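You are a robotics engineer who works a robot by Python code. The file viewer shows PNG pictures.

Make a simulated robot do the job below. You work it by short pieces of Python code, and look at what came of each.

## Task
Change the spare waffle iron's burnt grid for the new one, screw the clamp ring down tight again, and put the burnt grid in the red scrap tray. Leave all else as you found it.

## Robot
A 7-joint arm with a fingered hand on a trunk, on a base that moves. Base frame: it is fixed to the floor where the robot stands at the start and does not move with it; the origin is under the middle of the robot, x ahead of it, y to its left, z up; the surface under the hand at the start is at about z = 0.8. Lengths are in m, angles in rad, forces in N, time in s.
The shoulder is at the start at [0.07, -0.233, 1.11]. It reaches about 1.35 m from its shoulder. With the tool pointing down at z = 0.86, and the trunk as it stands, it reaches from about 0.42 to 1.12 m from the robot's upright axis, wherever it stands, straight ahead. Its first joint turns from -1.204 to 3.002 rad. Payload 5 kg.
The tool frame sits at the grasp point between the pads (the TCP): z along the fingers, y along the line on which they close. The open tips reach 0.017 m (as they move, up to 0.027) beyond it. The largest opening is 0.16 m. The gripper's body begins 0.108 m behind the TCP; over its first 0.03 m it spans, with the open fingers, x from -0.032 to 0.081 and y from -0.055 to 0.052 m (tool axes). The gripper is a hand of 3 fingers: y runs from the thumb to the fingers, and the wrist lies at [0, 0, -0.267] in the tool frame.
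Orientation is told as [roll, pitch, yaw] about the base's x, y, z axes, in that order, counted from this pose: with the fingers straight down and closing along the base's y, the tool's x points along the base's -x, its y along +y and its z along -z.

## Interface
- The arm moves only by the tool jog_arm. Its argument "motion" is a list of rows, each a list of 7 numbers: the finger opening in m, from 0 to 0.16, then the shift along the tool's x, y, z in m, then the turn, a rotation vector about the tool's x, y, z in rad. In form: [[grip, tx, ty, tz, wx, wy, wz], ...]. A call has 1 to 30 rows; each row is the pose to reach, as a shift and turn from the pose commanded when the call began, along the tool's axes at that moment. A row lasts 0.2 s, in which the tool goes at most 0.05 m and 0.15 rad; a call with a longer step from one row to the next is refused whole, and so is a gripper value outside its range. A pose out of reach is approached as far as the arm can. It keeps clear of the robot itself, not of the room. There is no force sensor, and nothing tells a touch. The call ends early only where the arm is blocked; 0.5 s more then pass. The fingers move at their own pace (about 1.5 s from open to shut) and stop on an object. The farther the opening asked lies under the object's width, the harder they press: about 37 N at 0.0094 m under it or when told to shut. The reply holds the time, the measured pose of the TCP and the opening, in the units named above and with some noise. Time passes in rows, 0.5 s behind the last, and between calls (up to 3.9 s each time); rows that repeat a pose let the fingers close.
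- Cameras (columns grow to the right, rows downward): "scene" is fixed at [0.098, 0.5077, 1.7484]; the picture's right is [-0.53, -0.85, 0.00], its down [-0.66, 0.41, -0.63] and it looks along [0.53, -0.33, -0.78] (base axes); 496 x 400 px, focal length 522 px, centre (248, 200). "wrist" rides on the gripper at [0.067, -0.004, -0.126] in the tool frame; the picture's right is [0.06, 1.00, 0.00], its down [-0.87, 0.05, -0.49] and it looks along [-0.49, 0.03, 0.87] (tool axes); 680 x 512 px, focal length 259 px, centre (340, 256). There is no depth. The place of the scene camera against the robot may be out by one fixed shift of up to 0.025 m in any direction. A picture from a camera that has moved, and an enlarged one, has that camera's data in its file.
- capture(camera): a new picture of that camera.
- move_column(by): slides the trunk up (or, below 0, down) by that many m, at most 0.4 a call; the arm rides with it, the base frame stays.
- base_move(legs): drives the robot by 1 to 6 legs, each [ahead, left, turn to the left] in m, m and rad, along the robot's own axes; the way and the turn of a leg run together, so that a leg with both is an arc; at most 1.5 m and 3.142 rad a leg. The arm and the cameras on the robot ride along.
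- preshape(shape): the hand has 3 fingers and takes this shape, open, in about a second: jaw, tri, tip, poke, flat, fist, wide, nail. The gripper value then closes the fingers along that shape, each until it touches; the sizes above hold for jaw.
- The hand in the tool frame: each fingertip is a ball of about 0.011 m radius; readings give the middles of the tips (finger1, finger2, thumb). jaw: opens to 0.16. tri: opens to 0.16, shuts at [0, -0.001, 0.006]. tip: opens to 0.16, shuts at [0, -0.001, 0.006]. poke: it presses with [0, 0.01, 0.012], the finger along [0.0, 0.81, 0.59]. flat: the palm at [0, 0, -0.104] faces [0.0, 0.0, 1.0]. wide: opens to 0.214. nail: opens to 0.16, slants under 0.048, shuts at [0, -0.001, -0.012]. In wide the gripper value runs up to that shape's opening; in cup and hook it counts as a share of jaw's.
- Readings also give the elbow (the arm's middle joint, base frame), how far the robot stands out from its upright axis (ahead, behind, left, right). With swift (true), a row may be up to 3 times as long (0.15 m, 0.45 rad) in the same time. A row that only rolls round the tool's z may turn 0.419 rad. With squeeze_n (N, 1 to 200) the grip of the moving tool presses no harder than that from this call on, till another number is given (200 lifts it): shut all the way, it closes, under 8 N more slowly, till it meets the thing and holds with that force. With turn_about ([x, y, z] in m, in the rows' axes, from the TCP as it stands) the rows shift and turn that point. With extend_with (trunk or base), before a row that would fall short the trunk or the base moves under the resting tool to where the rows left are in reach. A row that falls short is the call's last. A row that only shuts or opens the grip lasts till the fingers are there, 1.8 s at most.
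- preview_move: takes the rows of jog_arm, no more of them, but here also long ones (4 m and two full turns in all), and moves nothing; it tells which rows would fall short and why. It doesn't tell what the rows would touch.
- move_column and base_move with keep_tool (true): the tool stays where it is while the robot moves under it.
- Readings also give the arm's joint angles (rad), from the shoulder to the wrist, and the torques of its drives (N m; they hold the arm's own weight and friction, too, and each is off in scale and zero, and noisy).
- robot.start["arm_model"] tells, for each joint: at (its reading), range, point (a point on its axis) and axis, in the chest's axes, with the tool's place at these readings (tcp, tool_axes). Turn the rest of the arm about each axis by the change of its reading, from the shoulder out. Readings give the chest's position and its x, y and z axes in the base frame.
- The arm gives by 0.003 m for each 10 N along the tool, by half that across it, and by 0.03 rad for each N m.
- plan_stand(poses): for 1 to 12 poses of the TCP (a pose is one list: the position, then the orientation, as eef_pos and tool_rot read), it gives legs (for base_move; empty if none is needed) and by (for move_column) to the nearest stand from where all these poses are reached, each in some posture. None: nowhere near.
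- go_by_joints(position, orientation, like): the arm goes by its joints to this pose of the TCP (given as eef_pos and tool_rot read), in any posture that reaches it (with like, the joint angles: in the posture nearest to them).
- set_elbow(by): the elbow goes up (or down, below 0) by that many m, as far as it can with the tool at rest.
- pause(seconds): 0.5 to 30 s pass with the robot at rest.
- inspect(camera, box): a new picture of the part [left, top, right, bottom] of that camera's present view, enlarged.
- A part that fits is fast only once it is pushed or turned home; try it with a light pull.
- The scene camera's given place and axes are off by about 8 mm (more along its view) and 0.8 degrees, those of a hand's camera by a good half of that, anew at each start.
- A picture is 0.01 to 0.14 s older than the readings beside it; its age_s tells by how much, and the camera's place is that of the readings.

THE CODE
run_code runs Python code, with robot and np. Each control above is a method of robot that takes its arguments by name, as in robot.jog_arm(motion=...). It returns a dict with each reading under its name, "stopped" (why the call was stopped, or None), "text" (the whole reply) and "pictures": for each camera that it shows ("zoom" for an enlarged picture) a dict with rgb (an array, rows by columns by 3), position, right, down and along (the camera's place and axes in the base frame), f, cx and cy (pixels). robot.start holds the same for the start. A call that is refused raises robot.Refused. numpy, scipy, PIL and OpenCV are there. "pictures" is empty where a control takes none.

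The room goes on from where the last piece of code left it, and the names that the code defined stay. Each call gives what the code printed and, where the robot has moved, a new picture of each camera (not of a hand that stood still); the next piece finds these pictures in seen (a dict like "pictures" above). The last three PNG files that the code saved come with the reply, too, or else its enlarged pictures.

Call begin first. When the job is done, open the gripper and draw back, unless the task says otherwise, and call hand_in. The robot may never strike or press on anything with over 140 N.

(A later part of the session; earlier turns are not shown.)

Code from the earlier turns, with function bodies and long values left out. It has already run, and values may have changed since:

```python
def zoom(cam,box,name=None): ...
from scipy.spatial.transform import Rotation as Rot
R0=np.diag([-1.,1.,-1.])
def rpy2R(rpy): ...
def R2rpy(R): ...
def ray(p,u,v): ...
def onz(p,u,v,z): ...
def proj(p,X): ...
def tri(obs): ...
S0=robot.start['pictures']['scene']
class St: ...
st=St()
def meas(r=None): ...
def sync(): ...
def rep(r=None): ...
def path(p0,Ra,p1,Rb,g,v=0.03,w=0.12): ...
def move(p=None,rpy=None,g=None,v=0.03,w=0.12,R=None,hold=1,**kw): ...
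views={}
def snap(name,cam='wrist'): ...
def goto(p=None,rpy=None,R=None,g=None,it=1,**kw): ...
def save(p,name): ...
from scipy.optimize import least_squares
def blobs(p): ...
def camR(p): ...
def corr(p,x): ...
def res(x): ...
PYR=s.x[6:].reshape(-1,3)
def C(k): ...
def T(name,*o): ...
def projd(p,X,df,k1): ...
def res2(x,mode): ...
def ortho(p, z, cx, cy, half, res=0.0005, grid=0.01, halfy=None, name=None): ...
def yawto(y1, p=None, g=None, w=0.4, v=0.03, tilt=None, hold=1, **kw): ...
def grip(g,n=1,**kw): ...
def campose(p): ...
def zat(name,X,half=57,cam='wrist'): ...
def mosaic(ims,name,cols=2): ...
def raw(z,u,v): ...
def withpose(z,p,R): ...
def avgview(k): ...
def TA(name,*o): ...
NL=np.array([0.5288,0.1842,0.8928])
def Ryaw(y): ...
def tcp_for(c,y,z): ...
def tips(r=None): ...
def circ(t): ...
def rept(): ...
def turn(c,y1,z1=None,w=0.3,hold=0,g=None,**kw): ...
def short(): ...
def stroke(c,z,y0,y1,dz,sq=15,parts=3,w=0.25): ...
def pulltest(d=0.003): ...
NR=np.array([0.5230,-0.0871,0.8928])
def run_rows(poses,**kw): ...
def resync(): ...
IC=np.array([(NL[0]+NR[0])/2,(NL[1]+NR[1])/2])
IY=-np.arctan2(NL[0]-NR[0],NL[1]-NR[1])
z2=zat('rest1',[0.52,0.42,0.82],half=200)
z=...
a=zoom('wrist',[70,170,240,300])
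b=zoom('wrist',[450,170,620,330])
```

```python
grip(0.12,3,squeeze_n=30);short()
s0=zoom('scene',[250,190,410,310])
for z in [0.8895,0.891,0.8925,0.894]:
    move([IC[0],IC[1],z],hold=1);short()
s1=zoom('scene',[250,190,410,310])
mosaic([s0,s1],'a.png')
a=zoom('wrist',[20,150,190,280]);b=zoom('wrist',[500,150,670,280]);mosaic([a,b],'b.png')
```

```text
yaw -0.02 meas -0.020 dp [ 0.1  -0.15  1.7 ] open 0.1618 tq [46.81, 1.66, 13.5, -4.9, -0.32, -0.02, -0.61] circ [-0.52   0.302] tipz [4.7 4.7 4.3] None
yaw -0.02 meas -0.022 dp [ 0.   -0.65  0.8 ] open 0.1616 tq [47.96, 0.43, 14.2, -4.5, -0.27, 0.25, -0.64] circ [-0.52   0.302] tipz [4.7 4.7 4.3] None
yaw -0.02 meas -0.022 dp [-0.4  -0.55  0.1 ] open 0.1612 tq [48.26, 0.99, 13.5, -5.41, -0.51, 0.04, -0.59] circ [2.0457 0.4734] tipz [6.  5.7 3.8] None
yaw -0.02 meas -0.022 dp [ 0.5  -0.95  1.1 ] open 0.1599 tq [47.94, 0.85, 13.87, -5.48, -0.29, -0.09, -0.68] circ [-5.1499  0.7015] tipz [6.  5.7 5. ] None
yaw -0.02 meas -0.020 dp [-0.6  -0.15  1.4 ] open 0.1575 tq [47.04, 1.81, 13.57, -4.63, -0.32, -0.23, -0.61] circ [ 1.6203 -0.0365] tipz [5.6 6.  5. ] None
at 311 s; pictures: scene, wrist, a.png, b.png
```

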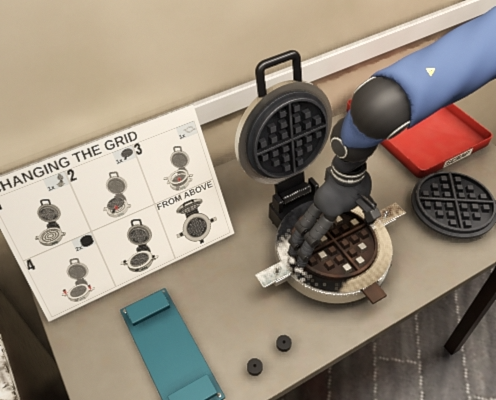

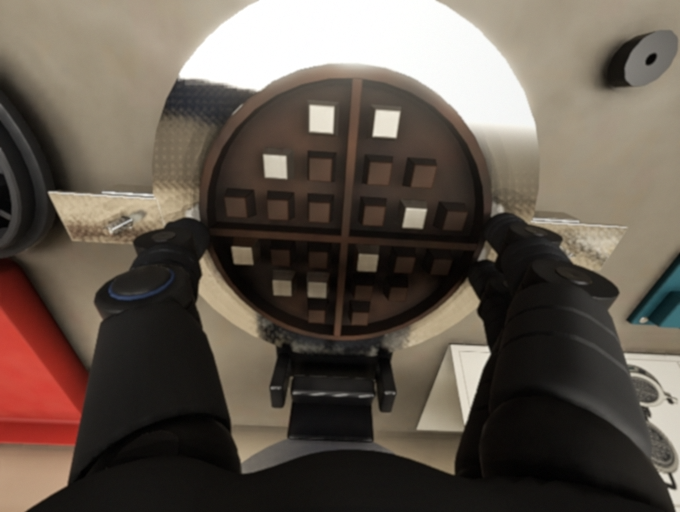

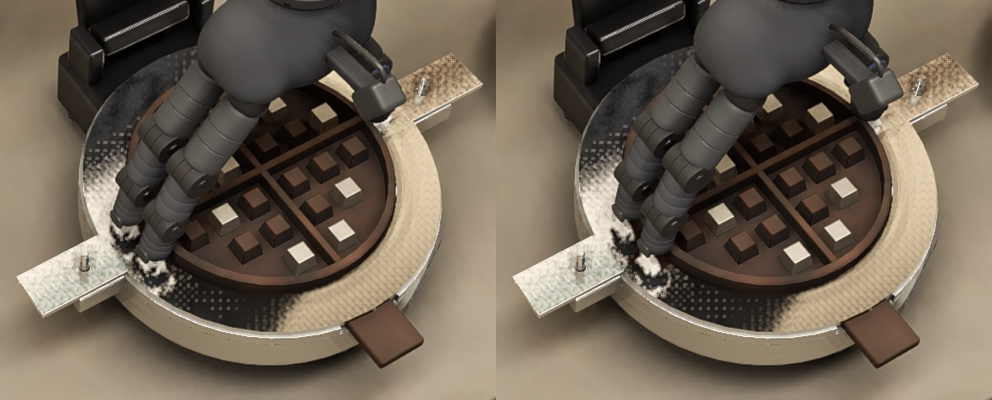

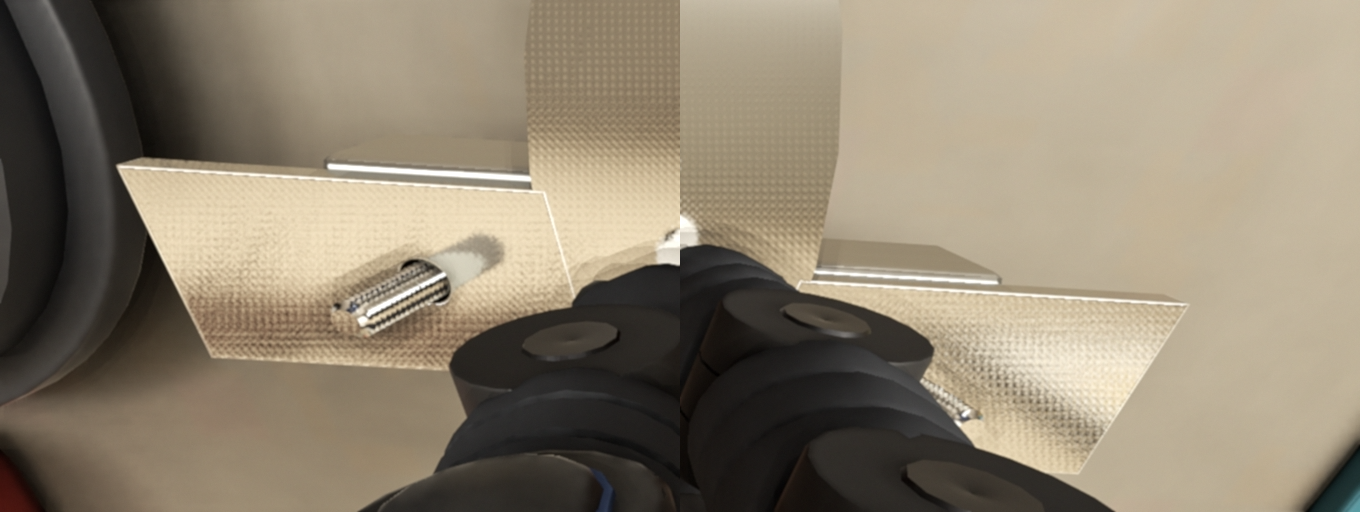

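```python
grip(0.186,squeeze_n=200);move([IC[0],IC[1],0.96],v=0.015)
st.last=robot.preshape(shape='jaw');st.g=0.16;grip(0.055)
EY=np.array([-np.sin(IY),np.cos(IY)])  # iron's +y axis
EX=np.array([np.cos(IY),np.sin(IY)])
pe=IC-EY*0.158
yawto(np.pi/2+IY,[pe[0],pe[1],0.95])
move([pe[0],pe[1],0.90],v=0.015,hold=2);short()
a=zat('e0',[pe[0],pe[1],0.874],half=90)
move([pe[0],pe[1],0.877],v=0.008,hold=2);short()
b=zat('e1',[pe[0],pe[1],0.874],half=90)
grip(0.0,squeeze_n=5);grip(0.0,3);short();print(tips())
c=zat('e2',[pe[0],pe[1],0.874],half=90)
mosaic([a,b,c],'a.png');save(zat('es',[pe[0],pe[1]+0.01,0.885],half=42,cam='scene'),'b.png')
```

```text
yaw 1.55 meas 1.546 dp [0.577  0.1139 0.4   ] open 0.0555 tq [44.31, -5.88, 14.16, -5.59, 0.28, -0.24, -0.57] circ [-0.3517  0.984 ] tipz [6.1 6.1 4.6] None
yaw 1.55 meas 1.546 dp [-0.223  -0.6861  1.4   ] open 0.0555 tq [45.13, -6.03, 14.08, -5.3, 0.3, -0.34, -0.6] circ [-0.3517  0.984 ] tipz [6.1 6.1 4.6] None
yaw 1.55 meas 1.546 dp [-0.623  -0.6861  1.4   ] open 0.0295 tq [45.47, -5.94, 14.21, -6.74, 0.16, -0.82, -0.63] circ [-1.2101  3.5007] tipz [6.  6.6 3.6] None
[[ 0.015   0.0251  0.006 ]
 [-0.0152  0.0266  0.0066]
 [-0.0007 -0.0235  0.0036]]
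at 325 s; pictures: scene, wrist, a.png, b.png
```

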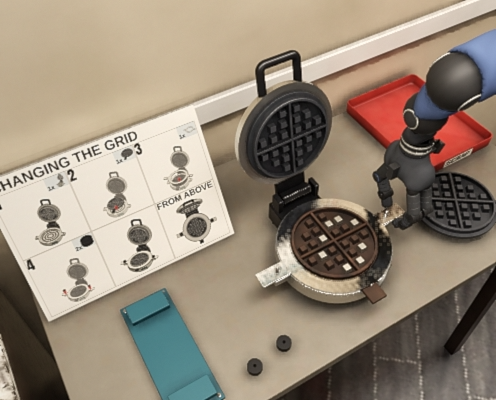

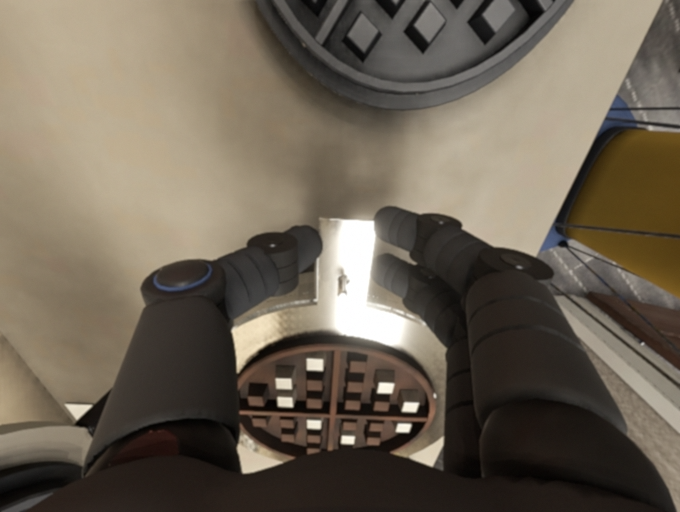

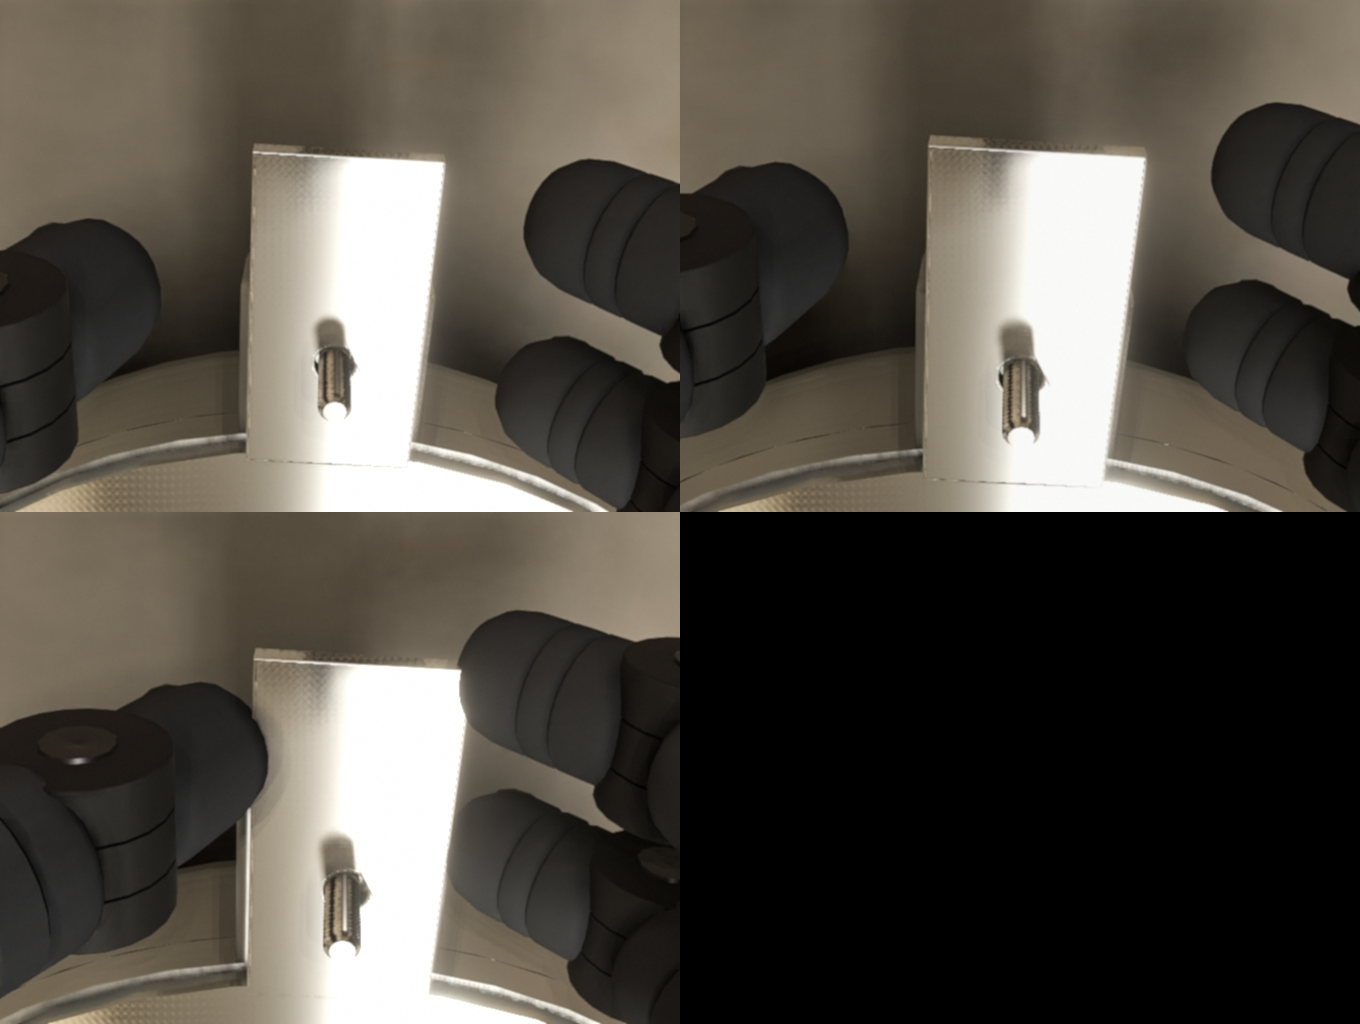

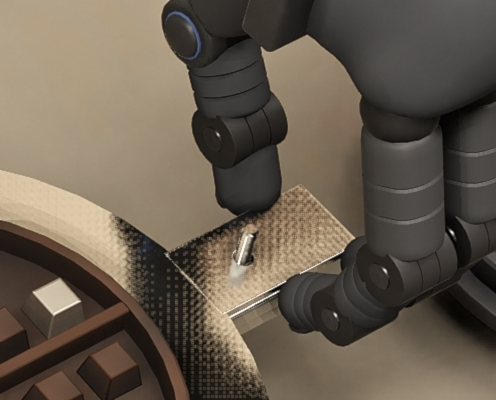

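```python
def toolview(z): return withpose(z,np.zeros(3),np.eye(3))
tv=toolview(views['e2'])
for zz in [0.002,0.004,0.006,0.008]:
    A=onz(tv,254,147,zz);B=onz(tv,461,158,zz);print(zz,A,B,np.linalg.norm(A-B))
print('balls px',proj(tv,tips()))
# scene calibration
sp=[(views['s1a'],(268,140),PYR[5]),(views['s1a'],(245,153),PYR[6]),(views['s1a'],(318,149),PYR[4]),(views['s1a'],(228,194),PYR[7]),(views['s1a'],(226,241),PYR[3]),(views['s1a'],(296,277),PYR[1]),(views['s1a'],(334,257),PYR[0]),(views['s1a'],(340,217),PYR[2]),
(views['s1b'],(175,158),[0.5288,0.1842,0.8925]),(views['s1a'],(413,112),[0.5228,-0.0873,0.8928]),(views['s1b'],(43,204),[0.5454,0.2240,0.8745]),(views['s1b'],(93,278),[0.5134,0.2245,0.8745]),
(views['s1a'],(464,123),[0.5061,-0.1269,0.8745]),(S0,(283.5,341.5),[0.4213,0.238,0.8195]),(S0,(254.5,365.5),[0.4101,0.3097,0.8195]),(S0,(165,289),[0.6516,0.3771,0.8079])]
def corrS(p,x):
    q=dict(p);q['position']=np.array(p['position'])+x[:3];R=camR(p)@Rot.from_rotvec(x[3:]).as_matrix();q['right'],q['down'],q['along']=R.T;return q
def rs(x): return np.concatenate([(proj(corrS(p,x),X)-uv)*521.7/p['f']/0.4 for p,uv,X in sp]+[x[:3]/0.02,x[3:]/0.015])
s=least_squares(rs,np.zeros(6),loss='soft_l1');XS=s.x;print(XS,(s.fun[:-6]*0.4).reshape(-1,2).round(2).tolist())
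def CS(p): return corrS(p,XS)
pp,RR=meas();print('balls in scene',proj(CS(views['es']),pp+tips()@RR.T))
print('ear corners',proj(CS(views['es']),np.array([[0.5061,-0.1269,0.8745],[0.5381,-0.1276,0.8745]])))
```

```text
0.002 [ 0.0173 -0.0148  0.002 ] [0.0175 0.0151 0.002 ] 0.029928391190995548
0.004 [ 0.0165 -0.0149  0.004 ] [0.0167 0.0154 0.004 ] 0.030379423600675835
0.006 [ 0.0157 -0.0151  0.006 ] [0.0159 0.0157 0.006 ] 0.03083045601035613
0.008 [ 0.0149 -0.0152  0.008 ] [0.0151 0.0161 0.008 ] 0.03128148842003642
balls px [[522.4449 167.3981]
 [502.5543 336.4642]
 [196.0067 249.4609]]
[-0.0127 -0.0032 -0.0018  0.0176 -0.0161  0.0046] [[1.39, -0.11], [-0.07, 0.01], [0.16, -0.14], [-0.0, 0.09], [0.19, -0.12], [0.03, -0.11], [-0.16, -0.26], [-0.12, -0.07], [-0.13, 0.03], [-0.25, 0.89], [-0.08, 0.38], [0.15, 0.33], [-0.15, -0.08], [0.14, -0.07], [-0.05, 0.25], [-0.06, -1.18]]
balls in scene [[369.0653 268.5431]
 [305.7746 306.6188]
 [247.8475 191.1948]]
ear corners [[356.9271 244.0867]
 [298.1383 185.0309]]
at 325 s; pictures: none, as the robot has not moved
```

```python
grip(0.045)
pe=IC-EY*0.1555
move([pe[0],pe[1],0.876],hold=2)
grip(0.0,squeeze_n=8);grip(0.0,3);short()
def look(tag=''):
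    return [zat('fa'+tag,[NL[0],NL[1]+0.005,0.88],half=42,cam='scene'),zat('ne'+tag,[pe[0],pe[1]+0.01,0.885],half=42,cam='scene')]
L=look()
move([pe[0],pe[1],0.879],v=0.0015,hold=2);short()
grip(0.0,3,squeeze_n=200);short()
L+=look()
move([pe[0],pe[1],0.884],v=0.0015,hold=2);short();print(tips())
L+=look()
mosaic(L,'a.png');save(zat('e3',st.p,half=90),'b.png')
```

```text
yaw 1.55 meas 1.545 dp [-0.6764 -1.4855  0.9   ] open 0.0298 tq [45.95, -5.11, 14.57, -6.48, 0.3, -1.03, -0.62] circ [-1.5603  2.3581] tipz [5.7 6.3 3.8] None
yaw 1.55 meas 1.545 dp [-1.3764 -2.3855 -0.6   ] open 0.0292 tq [47.18, -5.69, 15.05, -8.04, 0.4, -0.98, -0.71] circ [-1.6118  2.3737] tipz [5.7 6.4 3.8] None
yaw 1.55 meas 1.544 dp [-1.8764 -2.3855 -0.7   ] open 0.0269 tq [46.89, -5.9, 15.4, -8.93, 0.36, -1.45, -0.7] circ [-0.4686  2.6353] tipz [5.7 5.7 4.1] None
yaw 1.55 meas 1.546 dp [-0.3764 -0.1855  0.    ] open 0.0259 tq [45.34, -5.94, 15.07, -6.28, 0.36, -0.47, -0.66] circ [1.0103 2.2174] tipz [5.7 6.1 2.9] None
[[ 0.0152  0.0237  0.0057]
 [-0.0151  0.0223  0.0061]
 [-0.0002 -0.0235  0.0029]]
at 332 s; pictures: scene, wrist, a.png, b.png
```

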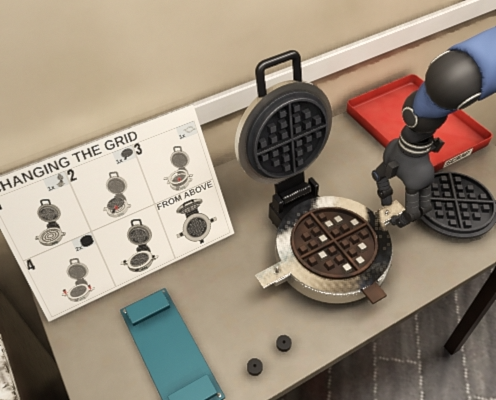

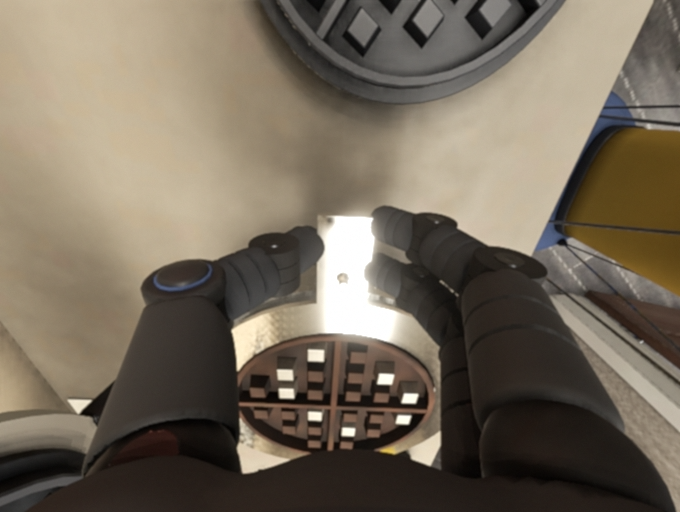

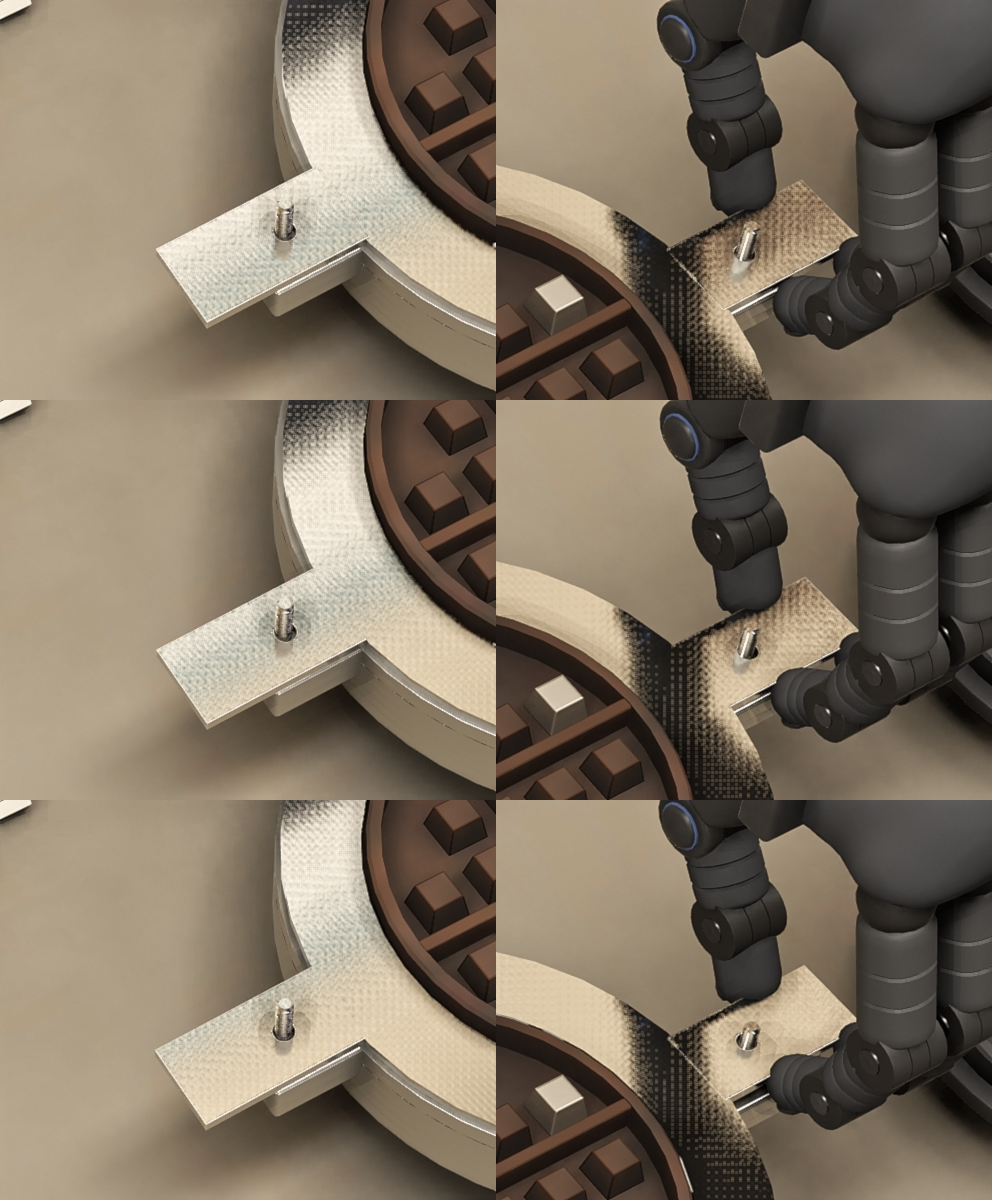

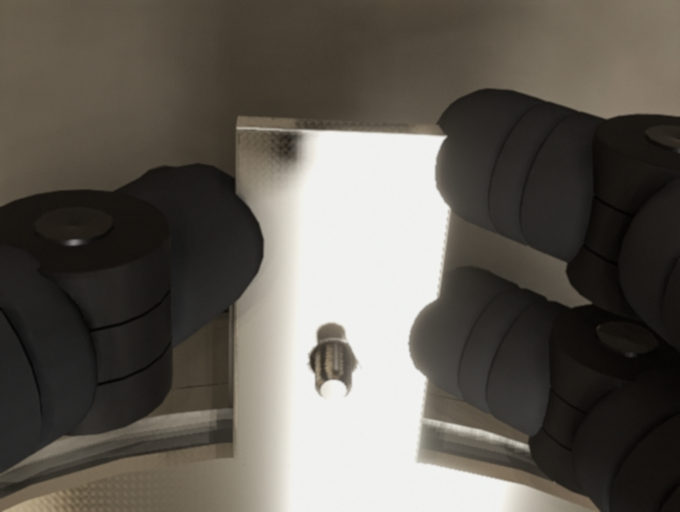

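```python
EX3=np.r_[EX,0];EY3=np.r_[EY,0]
def tiltabout(axis,ang,piv_tool=(0,0,0.005),shift=(0,0,0),w=0.02,hold=2,**kw):
    piv=st.p+st.R@np.array(piv_tool);n=int(max(1,np.ceil(abs(ang)/w),np.ceil(np.linalg.norm(shift)/0.003)));ps=[]
    for k in range(1,n+1):
        Q=Rot.from_rotvec(np.array(axis)*ang*k/n).as_matrix()
        ps.append((st.g,piv+Q@(st.p-piv)+np.array(shift)*k/n,Q@st.R))
    return run_rows(ps+[ps[-1]]*hold,**kw)
L=[]
for i in range(3):
    tiltabout(EX3,0.04);short();print(tips().tolist());L+=look()
mosaic(L,'a.png');save(zat('e3',st.p,half=90),'b.png')
```

```text
yaw 1.55 meas 1.549 dp [-0.5721  0.1144  0.104 ] open 0.0259 tq [45.54, -6.05, 14.84, -5.72, 0.36, -0.26, -0.7] circ [0.9945 2.5584] tipz [5.7 6.1 4.2] None
[[0.0152, 0.0237, 0.0057], [-0.0151, 0.0223, 0.0061], [0.0002, -0.0229, 0.0042]]
yaw 1.55 meas 1.550 dp [-0.7679  0.314   0.216 ] open 0.0259 tq [44.4, -6.75, 15.24, -5.23, 0.89, -0.24, -0.7] circ [0.1062 2.2578] tipz [6.3 6.1 4.2] None
[[0.0157, 0.022, 0.0063], [-0.0151, 0.0223, 0.0061], [0.0002, -0.0229, 0.0042]]
yaw 1.55 meas 1.549 dp [-1.2636 -0.5871  0.536 ] open 0.0257 tq [44.36, -7.87, 14.9, -5.41, 0.83, -0.24, -0.5] circ [-1.0514  1.8659] tipz [5.4 6.1 4.2] None
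[[0.0146, 0.0211, 0.0054], [-0.0151, 0.0223, 0.0061], [0.0002, -0.0229, 0.0042]]
at 335 s; pictures: scene, wrist, a.png, b.png
```

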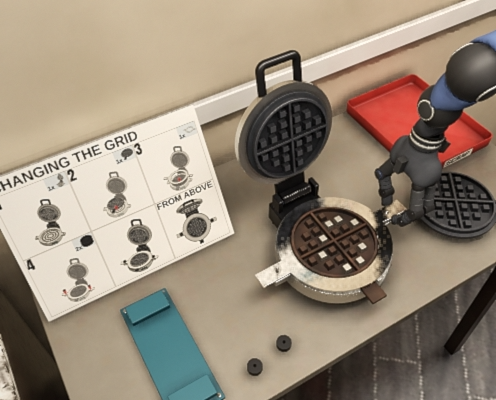

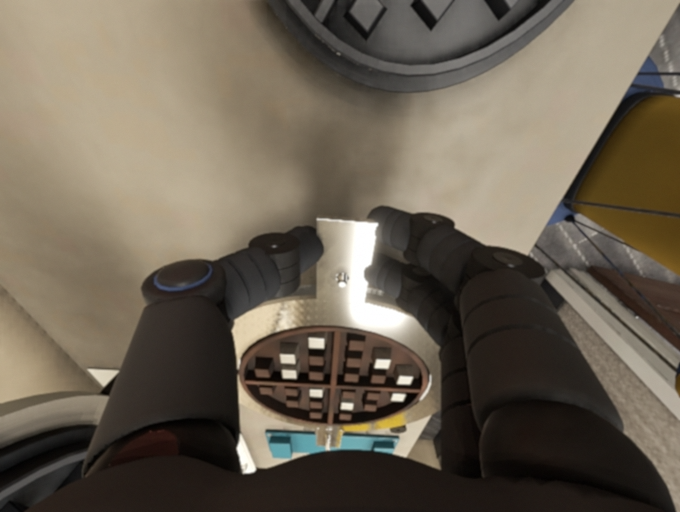

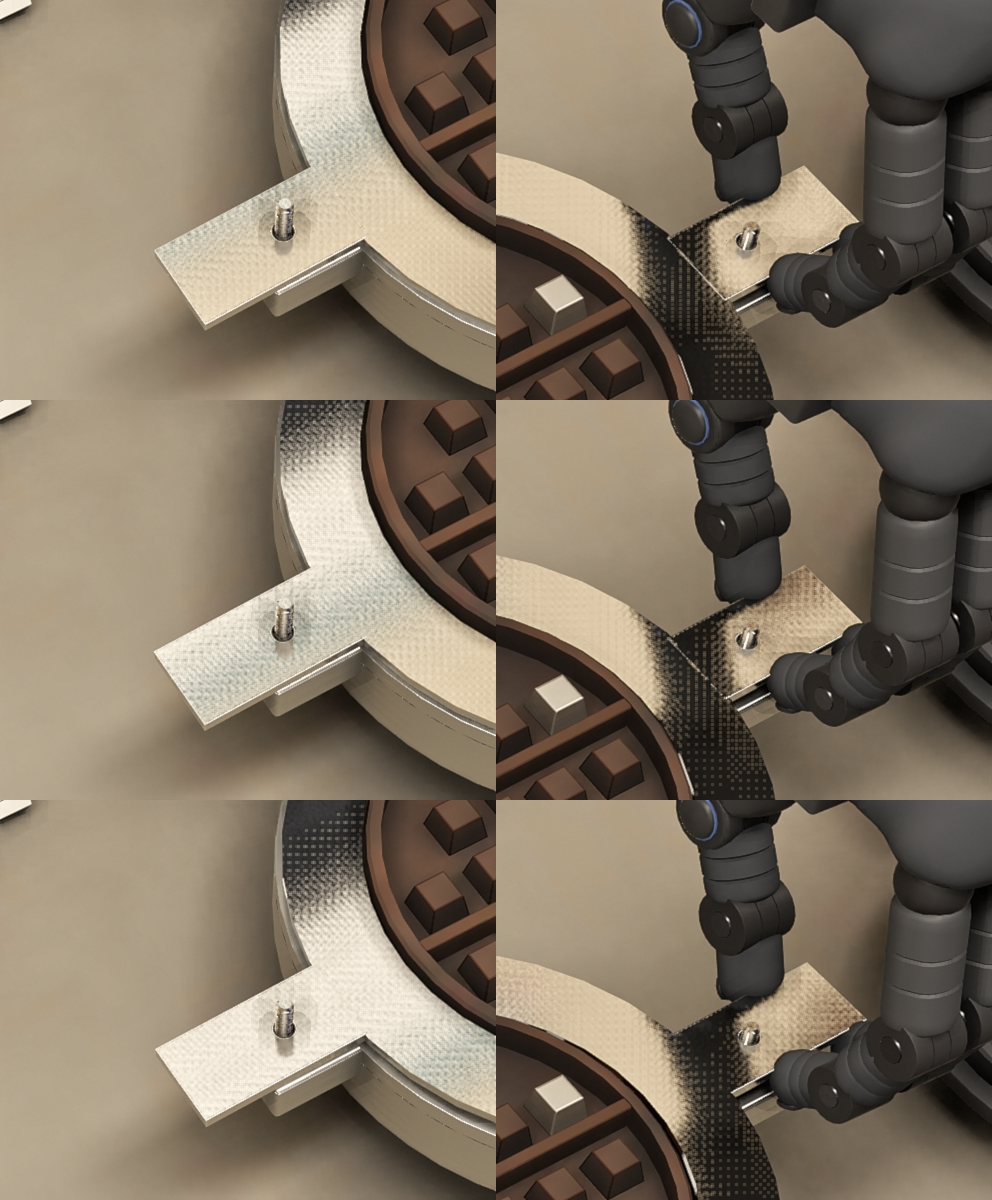

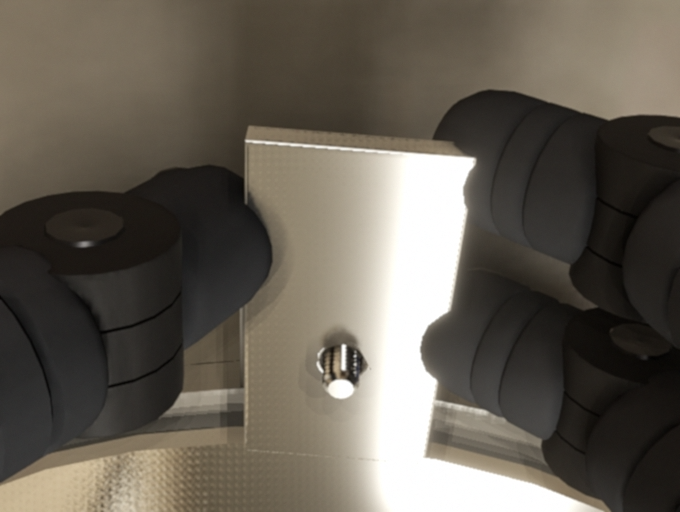

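```python
tiltabout(EX3,-0.12,w=0.03);short()
move([pe[0],pe[1],0.877],v=0.002,hold=2);short()
L=look()
grip(0.045);L+=look()
move([pe[0],pe[1],0.877],R=Ryaw(np.pi/2+IY),hold=1)
mosaic(L,'a.png')
z=zat('e4',[IC[0],IC[1]-0.088,0.875],half=110);save(z,'b.png')
```

```text
yaw 1.55 meas 1.552 dp [-4.8764 -0.3855  0.2   ] open 0.0159 tq [47.81, -4.47, 13.28, -12.64, -0.8, -3.61, -0.58] circ [ 1.7092 13.4522] tipz [ 0.3  4.  -3.7] None
yaw 1.55 meas 1.555 dp [-5.3764  0.0145  6.    ] open 0.0164 tq [40.69, -4.77, 8.79, -13.13, 0.08, -5.16, -0.48] circ [ 1.8643 13.1207] tipz [ 0.3  3.3 -3.7] None
at 339 s; pictures: scene, wrist, a.png, b.png
```

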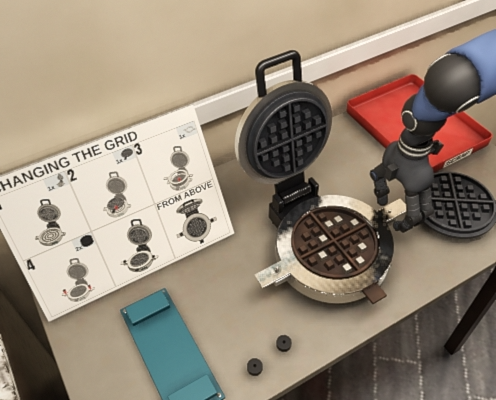

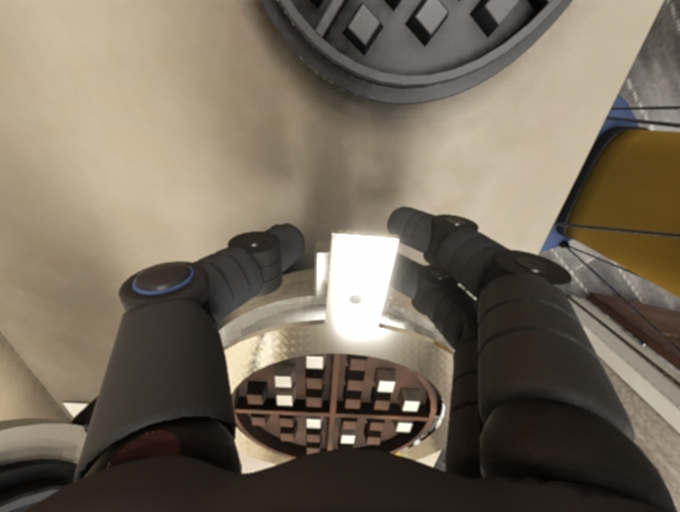

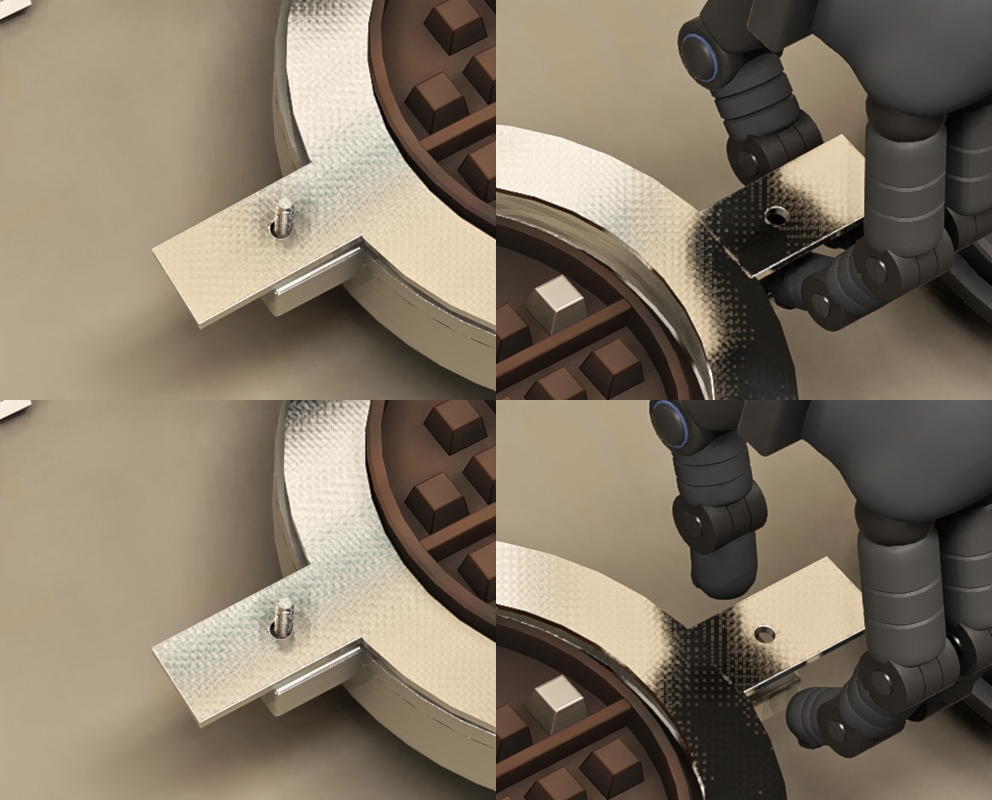

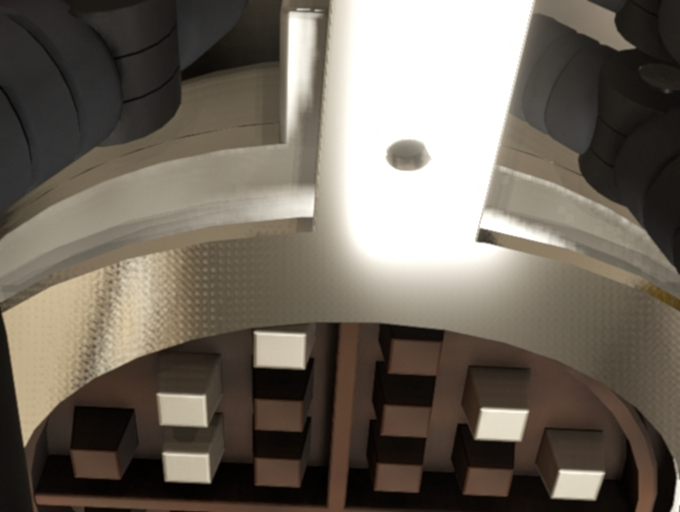

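```python
grip(0.08);a=zat('ne',[pe[0],pe[1]+0.01,0.885],half=42,cam='scene')
move([pe[0],pe[1],0.95],v=0.01,hold=2);short()
b=zat('p0s',[NR[0],NR[1]+0.01,0.885],half=42,cam='scene')
p0=zat('p0',[NR[0],NR[1]+0.01,0.89],half=100)
grip(0.12)
yawto(IY,[NR[0],NR[1],0.95],hold=3)
p1=zat('p1',[NR[0],NR[1]+0.01,0.89],half=100)
yawto(np.pi+IY,hold=3)
p2=zat('p2',[NR[0],NR[1]+0.01,0.89],half=100)
mosaic([p0,p1,p2],'a.png');mosaic([a,b],'b.png')
```

```text
yaw 1.55 meas 1.547 dp [-1.1764 -0.5855  1.4   ] open 0.0787 tq [42.94, -7.04, 13.92, -7.47, 0.15, -0.09, -0.61] circ [0.5863 0.97  ] tipz [6.5 6.6 4.4] None
at 349 s; pictures: scene, wrist, a.png, b.png
```

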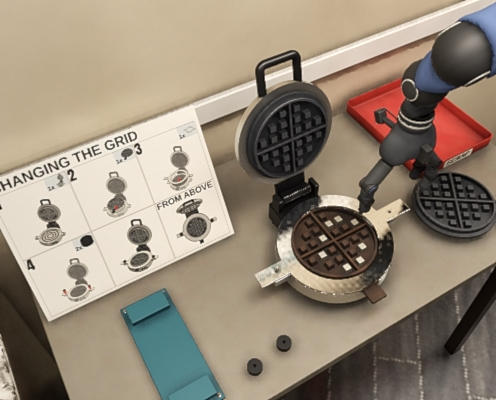

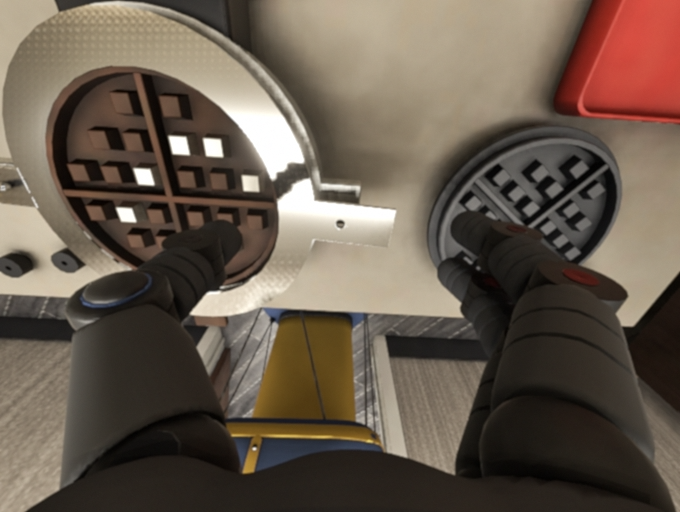

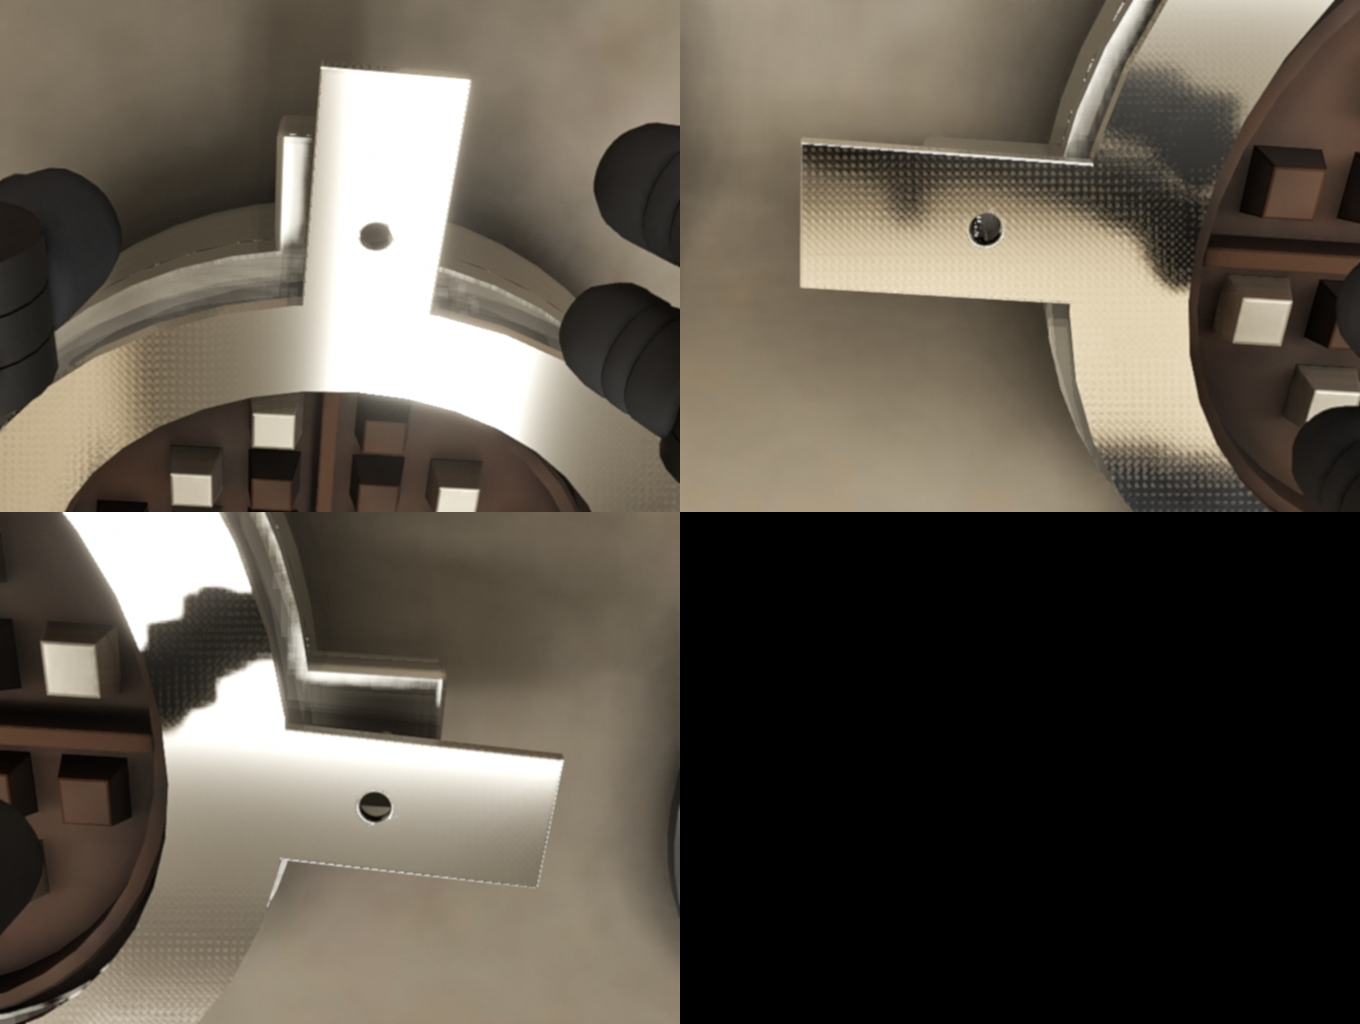

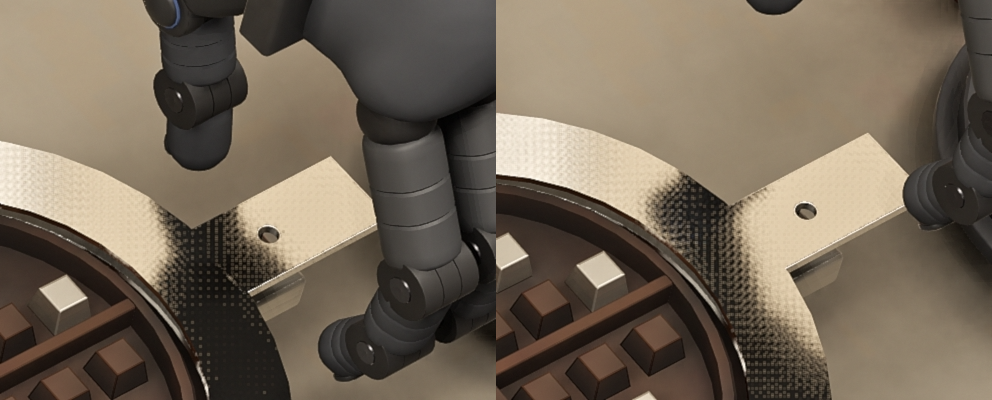

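```python
H=TA('hole',('p0',376,235),('p1',306,228),('p2',375,295))
A=TA('end back',('p0',321,68),('p1',121,287),('p2',563,247))
B=TA('end front',('p0',470,80),('p1',123,144),('p2',538,375))
C1=TA('root back',('p0',303,304),('p1',390,303),('p2',286,216))
C2=TA('root front',('p0',433,313),('p1',413,163),('p2',286,348))
print('inner edge',onz(avgview('p0'),358,393,H[2]-0.003),onz(avgview('p0'),290,396,H[2]-0.003),onz(avgview('p0'),425,404,H[2]-0.003))
TA('pyr white',('p0',275,431),('p1',580,315),('p2',72,153));print(PYR[4])
print('hole dia',np.linalg.norm(onz(avgview('p2'),357,294,H[2])-onz(avgview('p2'),393,296,H[2])))
print('len',np.linalg.norm((A+B)/2-H),np.linalg.norm(A-B), 'dist to far stud',np.linalg.norm(H[:2]-NL[:2]))
```

```text
hole [ 0.5152 -0.0853  0.894 ] [-1.8 -0.4] [ 0.  -0.8] [-0.3  1.2]
end back [ 0.5294 -0.1259  0.8975] [-2.5 -1.1] [ 1.1 -0.7] [-0.  2.]
end front [ 0.4977 -0.1244  0.8972] [-2.8 -0.5] [-0.9 -1.2] [-1.2  1.6]
root back [ 0.5325 -0.065   0.893 ] [-2.7 -0.4] [-0.  -1.3] [-0.5  2. ]
root front [ 0.5001 -0.0639  0.8932] [-3.4 -0.8] [-3.1 -1.7] [-3.3  2.6]
inner edge [ 0.5167 -0.0366  0.891 ] [ 0.5349 -0.0348  0.891 ] [ 0.4984 -0.0337  0.891 ]
pyr white [ 0.5403 -0.0146  0.8791] [-2.1 -4. ] [2.5 1.7] [-1.3  4.4]
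[ 0.5392 -0.0152  0.8836]
hole dia 0.008259796465368955
len 0.04000059443411888 0.03174526204302425 dist to far stud 0.2698430033627697
at 349 s; pictures: none, as the robot has not moved
```

```python
ry=-0.0504;ax=np.array([-np.sin(ry),np.cos(ry),0])
pg=H+ax*0.0047;pg[2]=0.899
yawto(ry,[pg[0],pg[1],0.94],g=0.104)
Rg=Rot.from_euler('z',ry).as_matrix()@Rot.from_euler('x',-0.032).as_matrix()@R0
move([pg[0],pg[1],0.905],R=Rg,v=0.01,hold=2);short()
for z in [0.902,0.900,0.899]:
    move([pg[0],pg[1],z],hold=1);short()
a=zat('lg0',pg-[0,0,0.005],half=150)
grip(0.0,squeeze_n=8);grip(0.0,3);short();print(tips())
b=zat('lg1',pg-[0,0,0.005],half=150)
mosaic([a,b],'a.png');save(zat('s',pg,half=50,cam='scene'),'b.png')
```

```text
yaw -0.05 meas -0.050 dp [ 0.2587 -1.0937  0.9   ] open 0.1031 tq [45.62, -3.96, 14.58, -5.56, 0.05, -0.31, -0.69] circ [1.6944 0.0882] tipz [5.8 6.9 5.2] None
yaw -0.05 meas -0.050 dp [-0.4413  0.4063  0.4   ] open 0.1031 tq [46.18, -3.73, 14.69, -5.6, 0.19, -0.24, -0.61] circ [1.6944 0.0882] tipz [5.8 6.9 5.2] None
yaw -0.05 meas -0.050 dp [-0.4413 -0.0937  2.    ] open 0.1031 tq [43.67, -4.39, 13.35, -4.74, 0.08, -0.38, -0.63] circ [1.0595 0.1637] tipz [5.8 5.7 5.2] None
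yaw -0.05 meas -0.052 dp [-0.2413 -0.6937  2.9   ] open 0.1031 tq [42.63, -5.58, 13.82, -3.86, 0.2, 0.04, -0.69] circ [1.0595 0.1637] tipz [5.8 5.7 5.2] None
yaw -0.05 meas -0.052 dp [-0.3413 -0.5937  0.5   ] open 0.0837 tq [44.3, -4.18, 12.85, -5.23, -1.02, 0.05, -0.69] circ [ 0.2508 -0.9723] tipz [6.4 6.1 4.7] None
[[ 0.0146  0.0507  0.0064]
 [-0.0148  0.0505  0.0061]
 [ 0.0002 -0.0546  0.0047]]
at 360 s; pictures: scene, wrist, a.png, b.png
```

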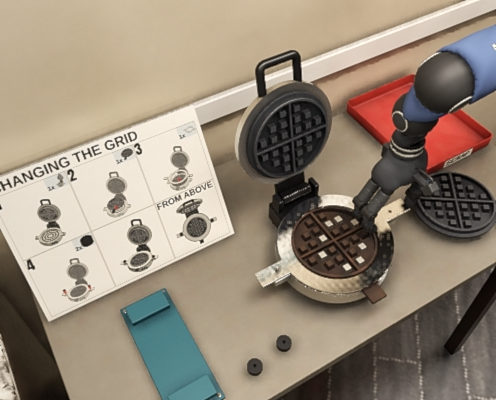

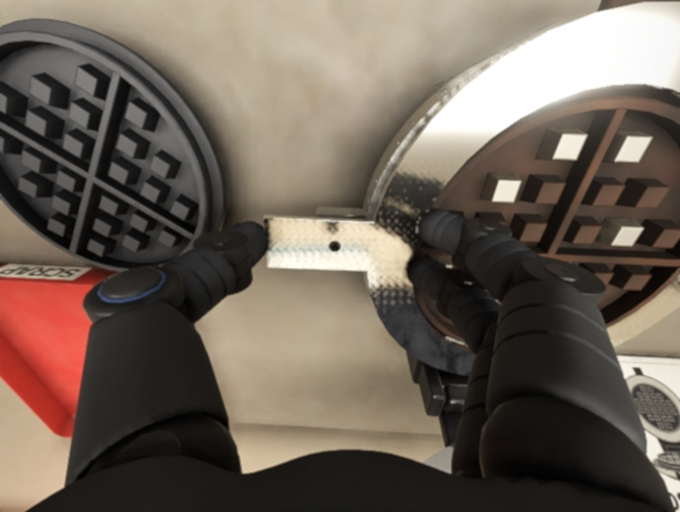

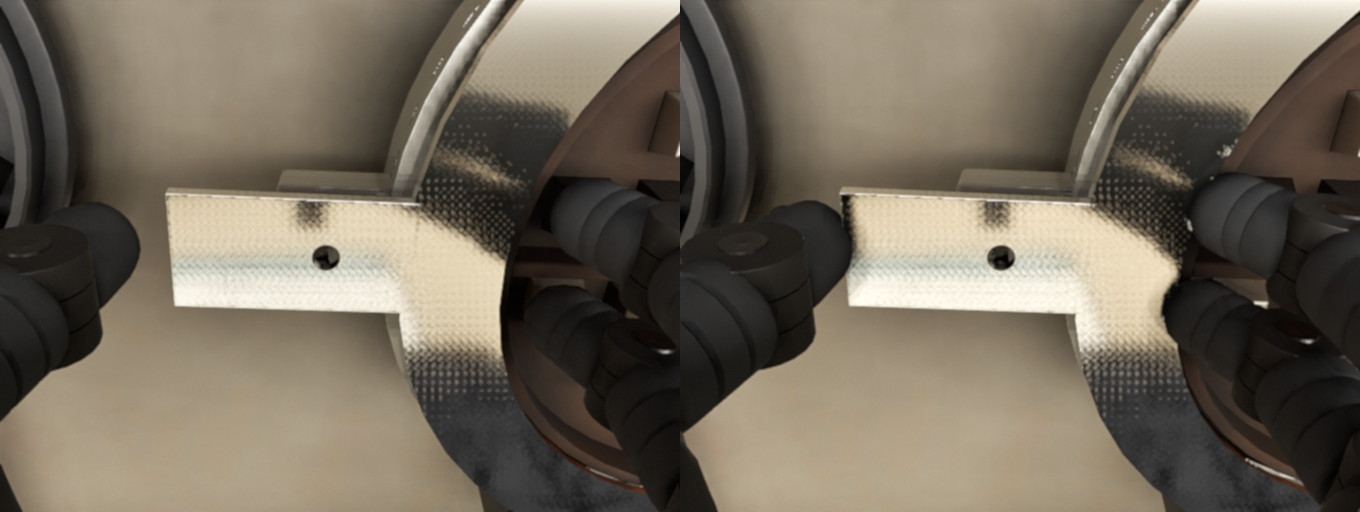

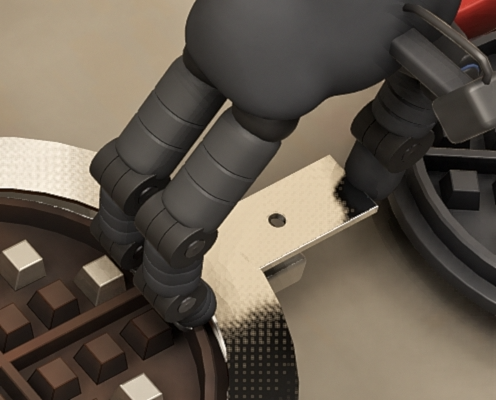

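```python
move(st.p-ax*0.0008)
grip(0.0,3,squeeze_n=22);short();print(tips().tolist())
def look2(): return [zat('fa',[NL[0],NL[1]+0.005,0.885],half=42,cam='scene'),zat('ne',[NR[0],NR[1],0.90],half=42,cam='scene')]
L=look2()
for i in range(2):
    move(st.p+[0,0,0.004],v=0.002,hold=2);short();print(tips().tolist());L+=look2()
mosaic(L,'a.png');save(zat('lg2',st.p-[0,0,0.005],half=150),'b.png')
```

```text
yaw -0.05 meas -0.052 dp [-1.101  -0.7948  0.7   ] open 0.0812 tq [45.0, -2.6, 12.36, -4.29, -1.32, -0.21, -0.63] circ [ 0.2488 -0.6679] tipz [6.4 6.1 4.7] None
[[0.0146, 0.0507, 0.0064], [-0.0148, 0.0505, 0.0061], [-0.0003, -0.054, 0.0047]]
yaw -0.05 meas -0.052 dp [-0.301  -0.0948  1.4   ] open 0.0807 tq [45.83, -4.58, 14.61, -6.15, -0.02, -0.02, -0.67] circ [-0.2944 -0.7432] tipz [6.  6.1 4.7] None
[[0.0149, 0.0503, 0.006], [-0.0148, 0.0505, 0.0061], [-0.0003, -0.054, 0.0047]]
yaw -0.05 meas -0.045 dp [-2.501  -0.8948  2.5   ] open 0.0566 tq [42.66, -4.92, 13.27, -6.15, 0.55, -0.46, -0.44] circ [-20.0539  -1.0503] tipz [2.8 5.4 3.7] None
[[0.0153, 0.0255, 0.0028], [-0.0144, 0.0428, 0.0054], [0.0003, -0.0403, 0.0037]]
at 363 s; pictures: scene, wrist, a.png, b.png
```

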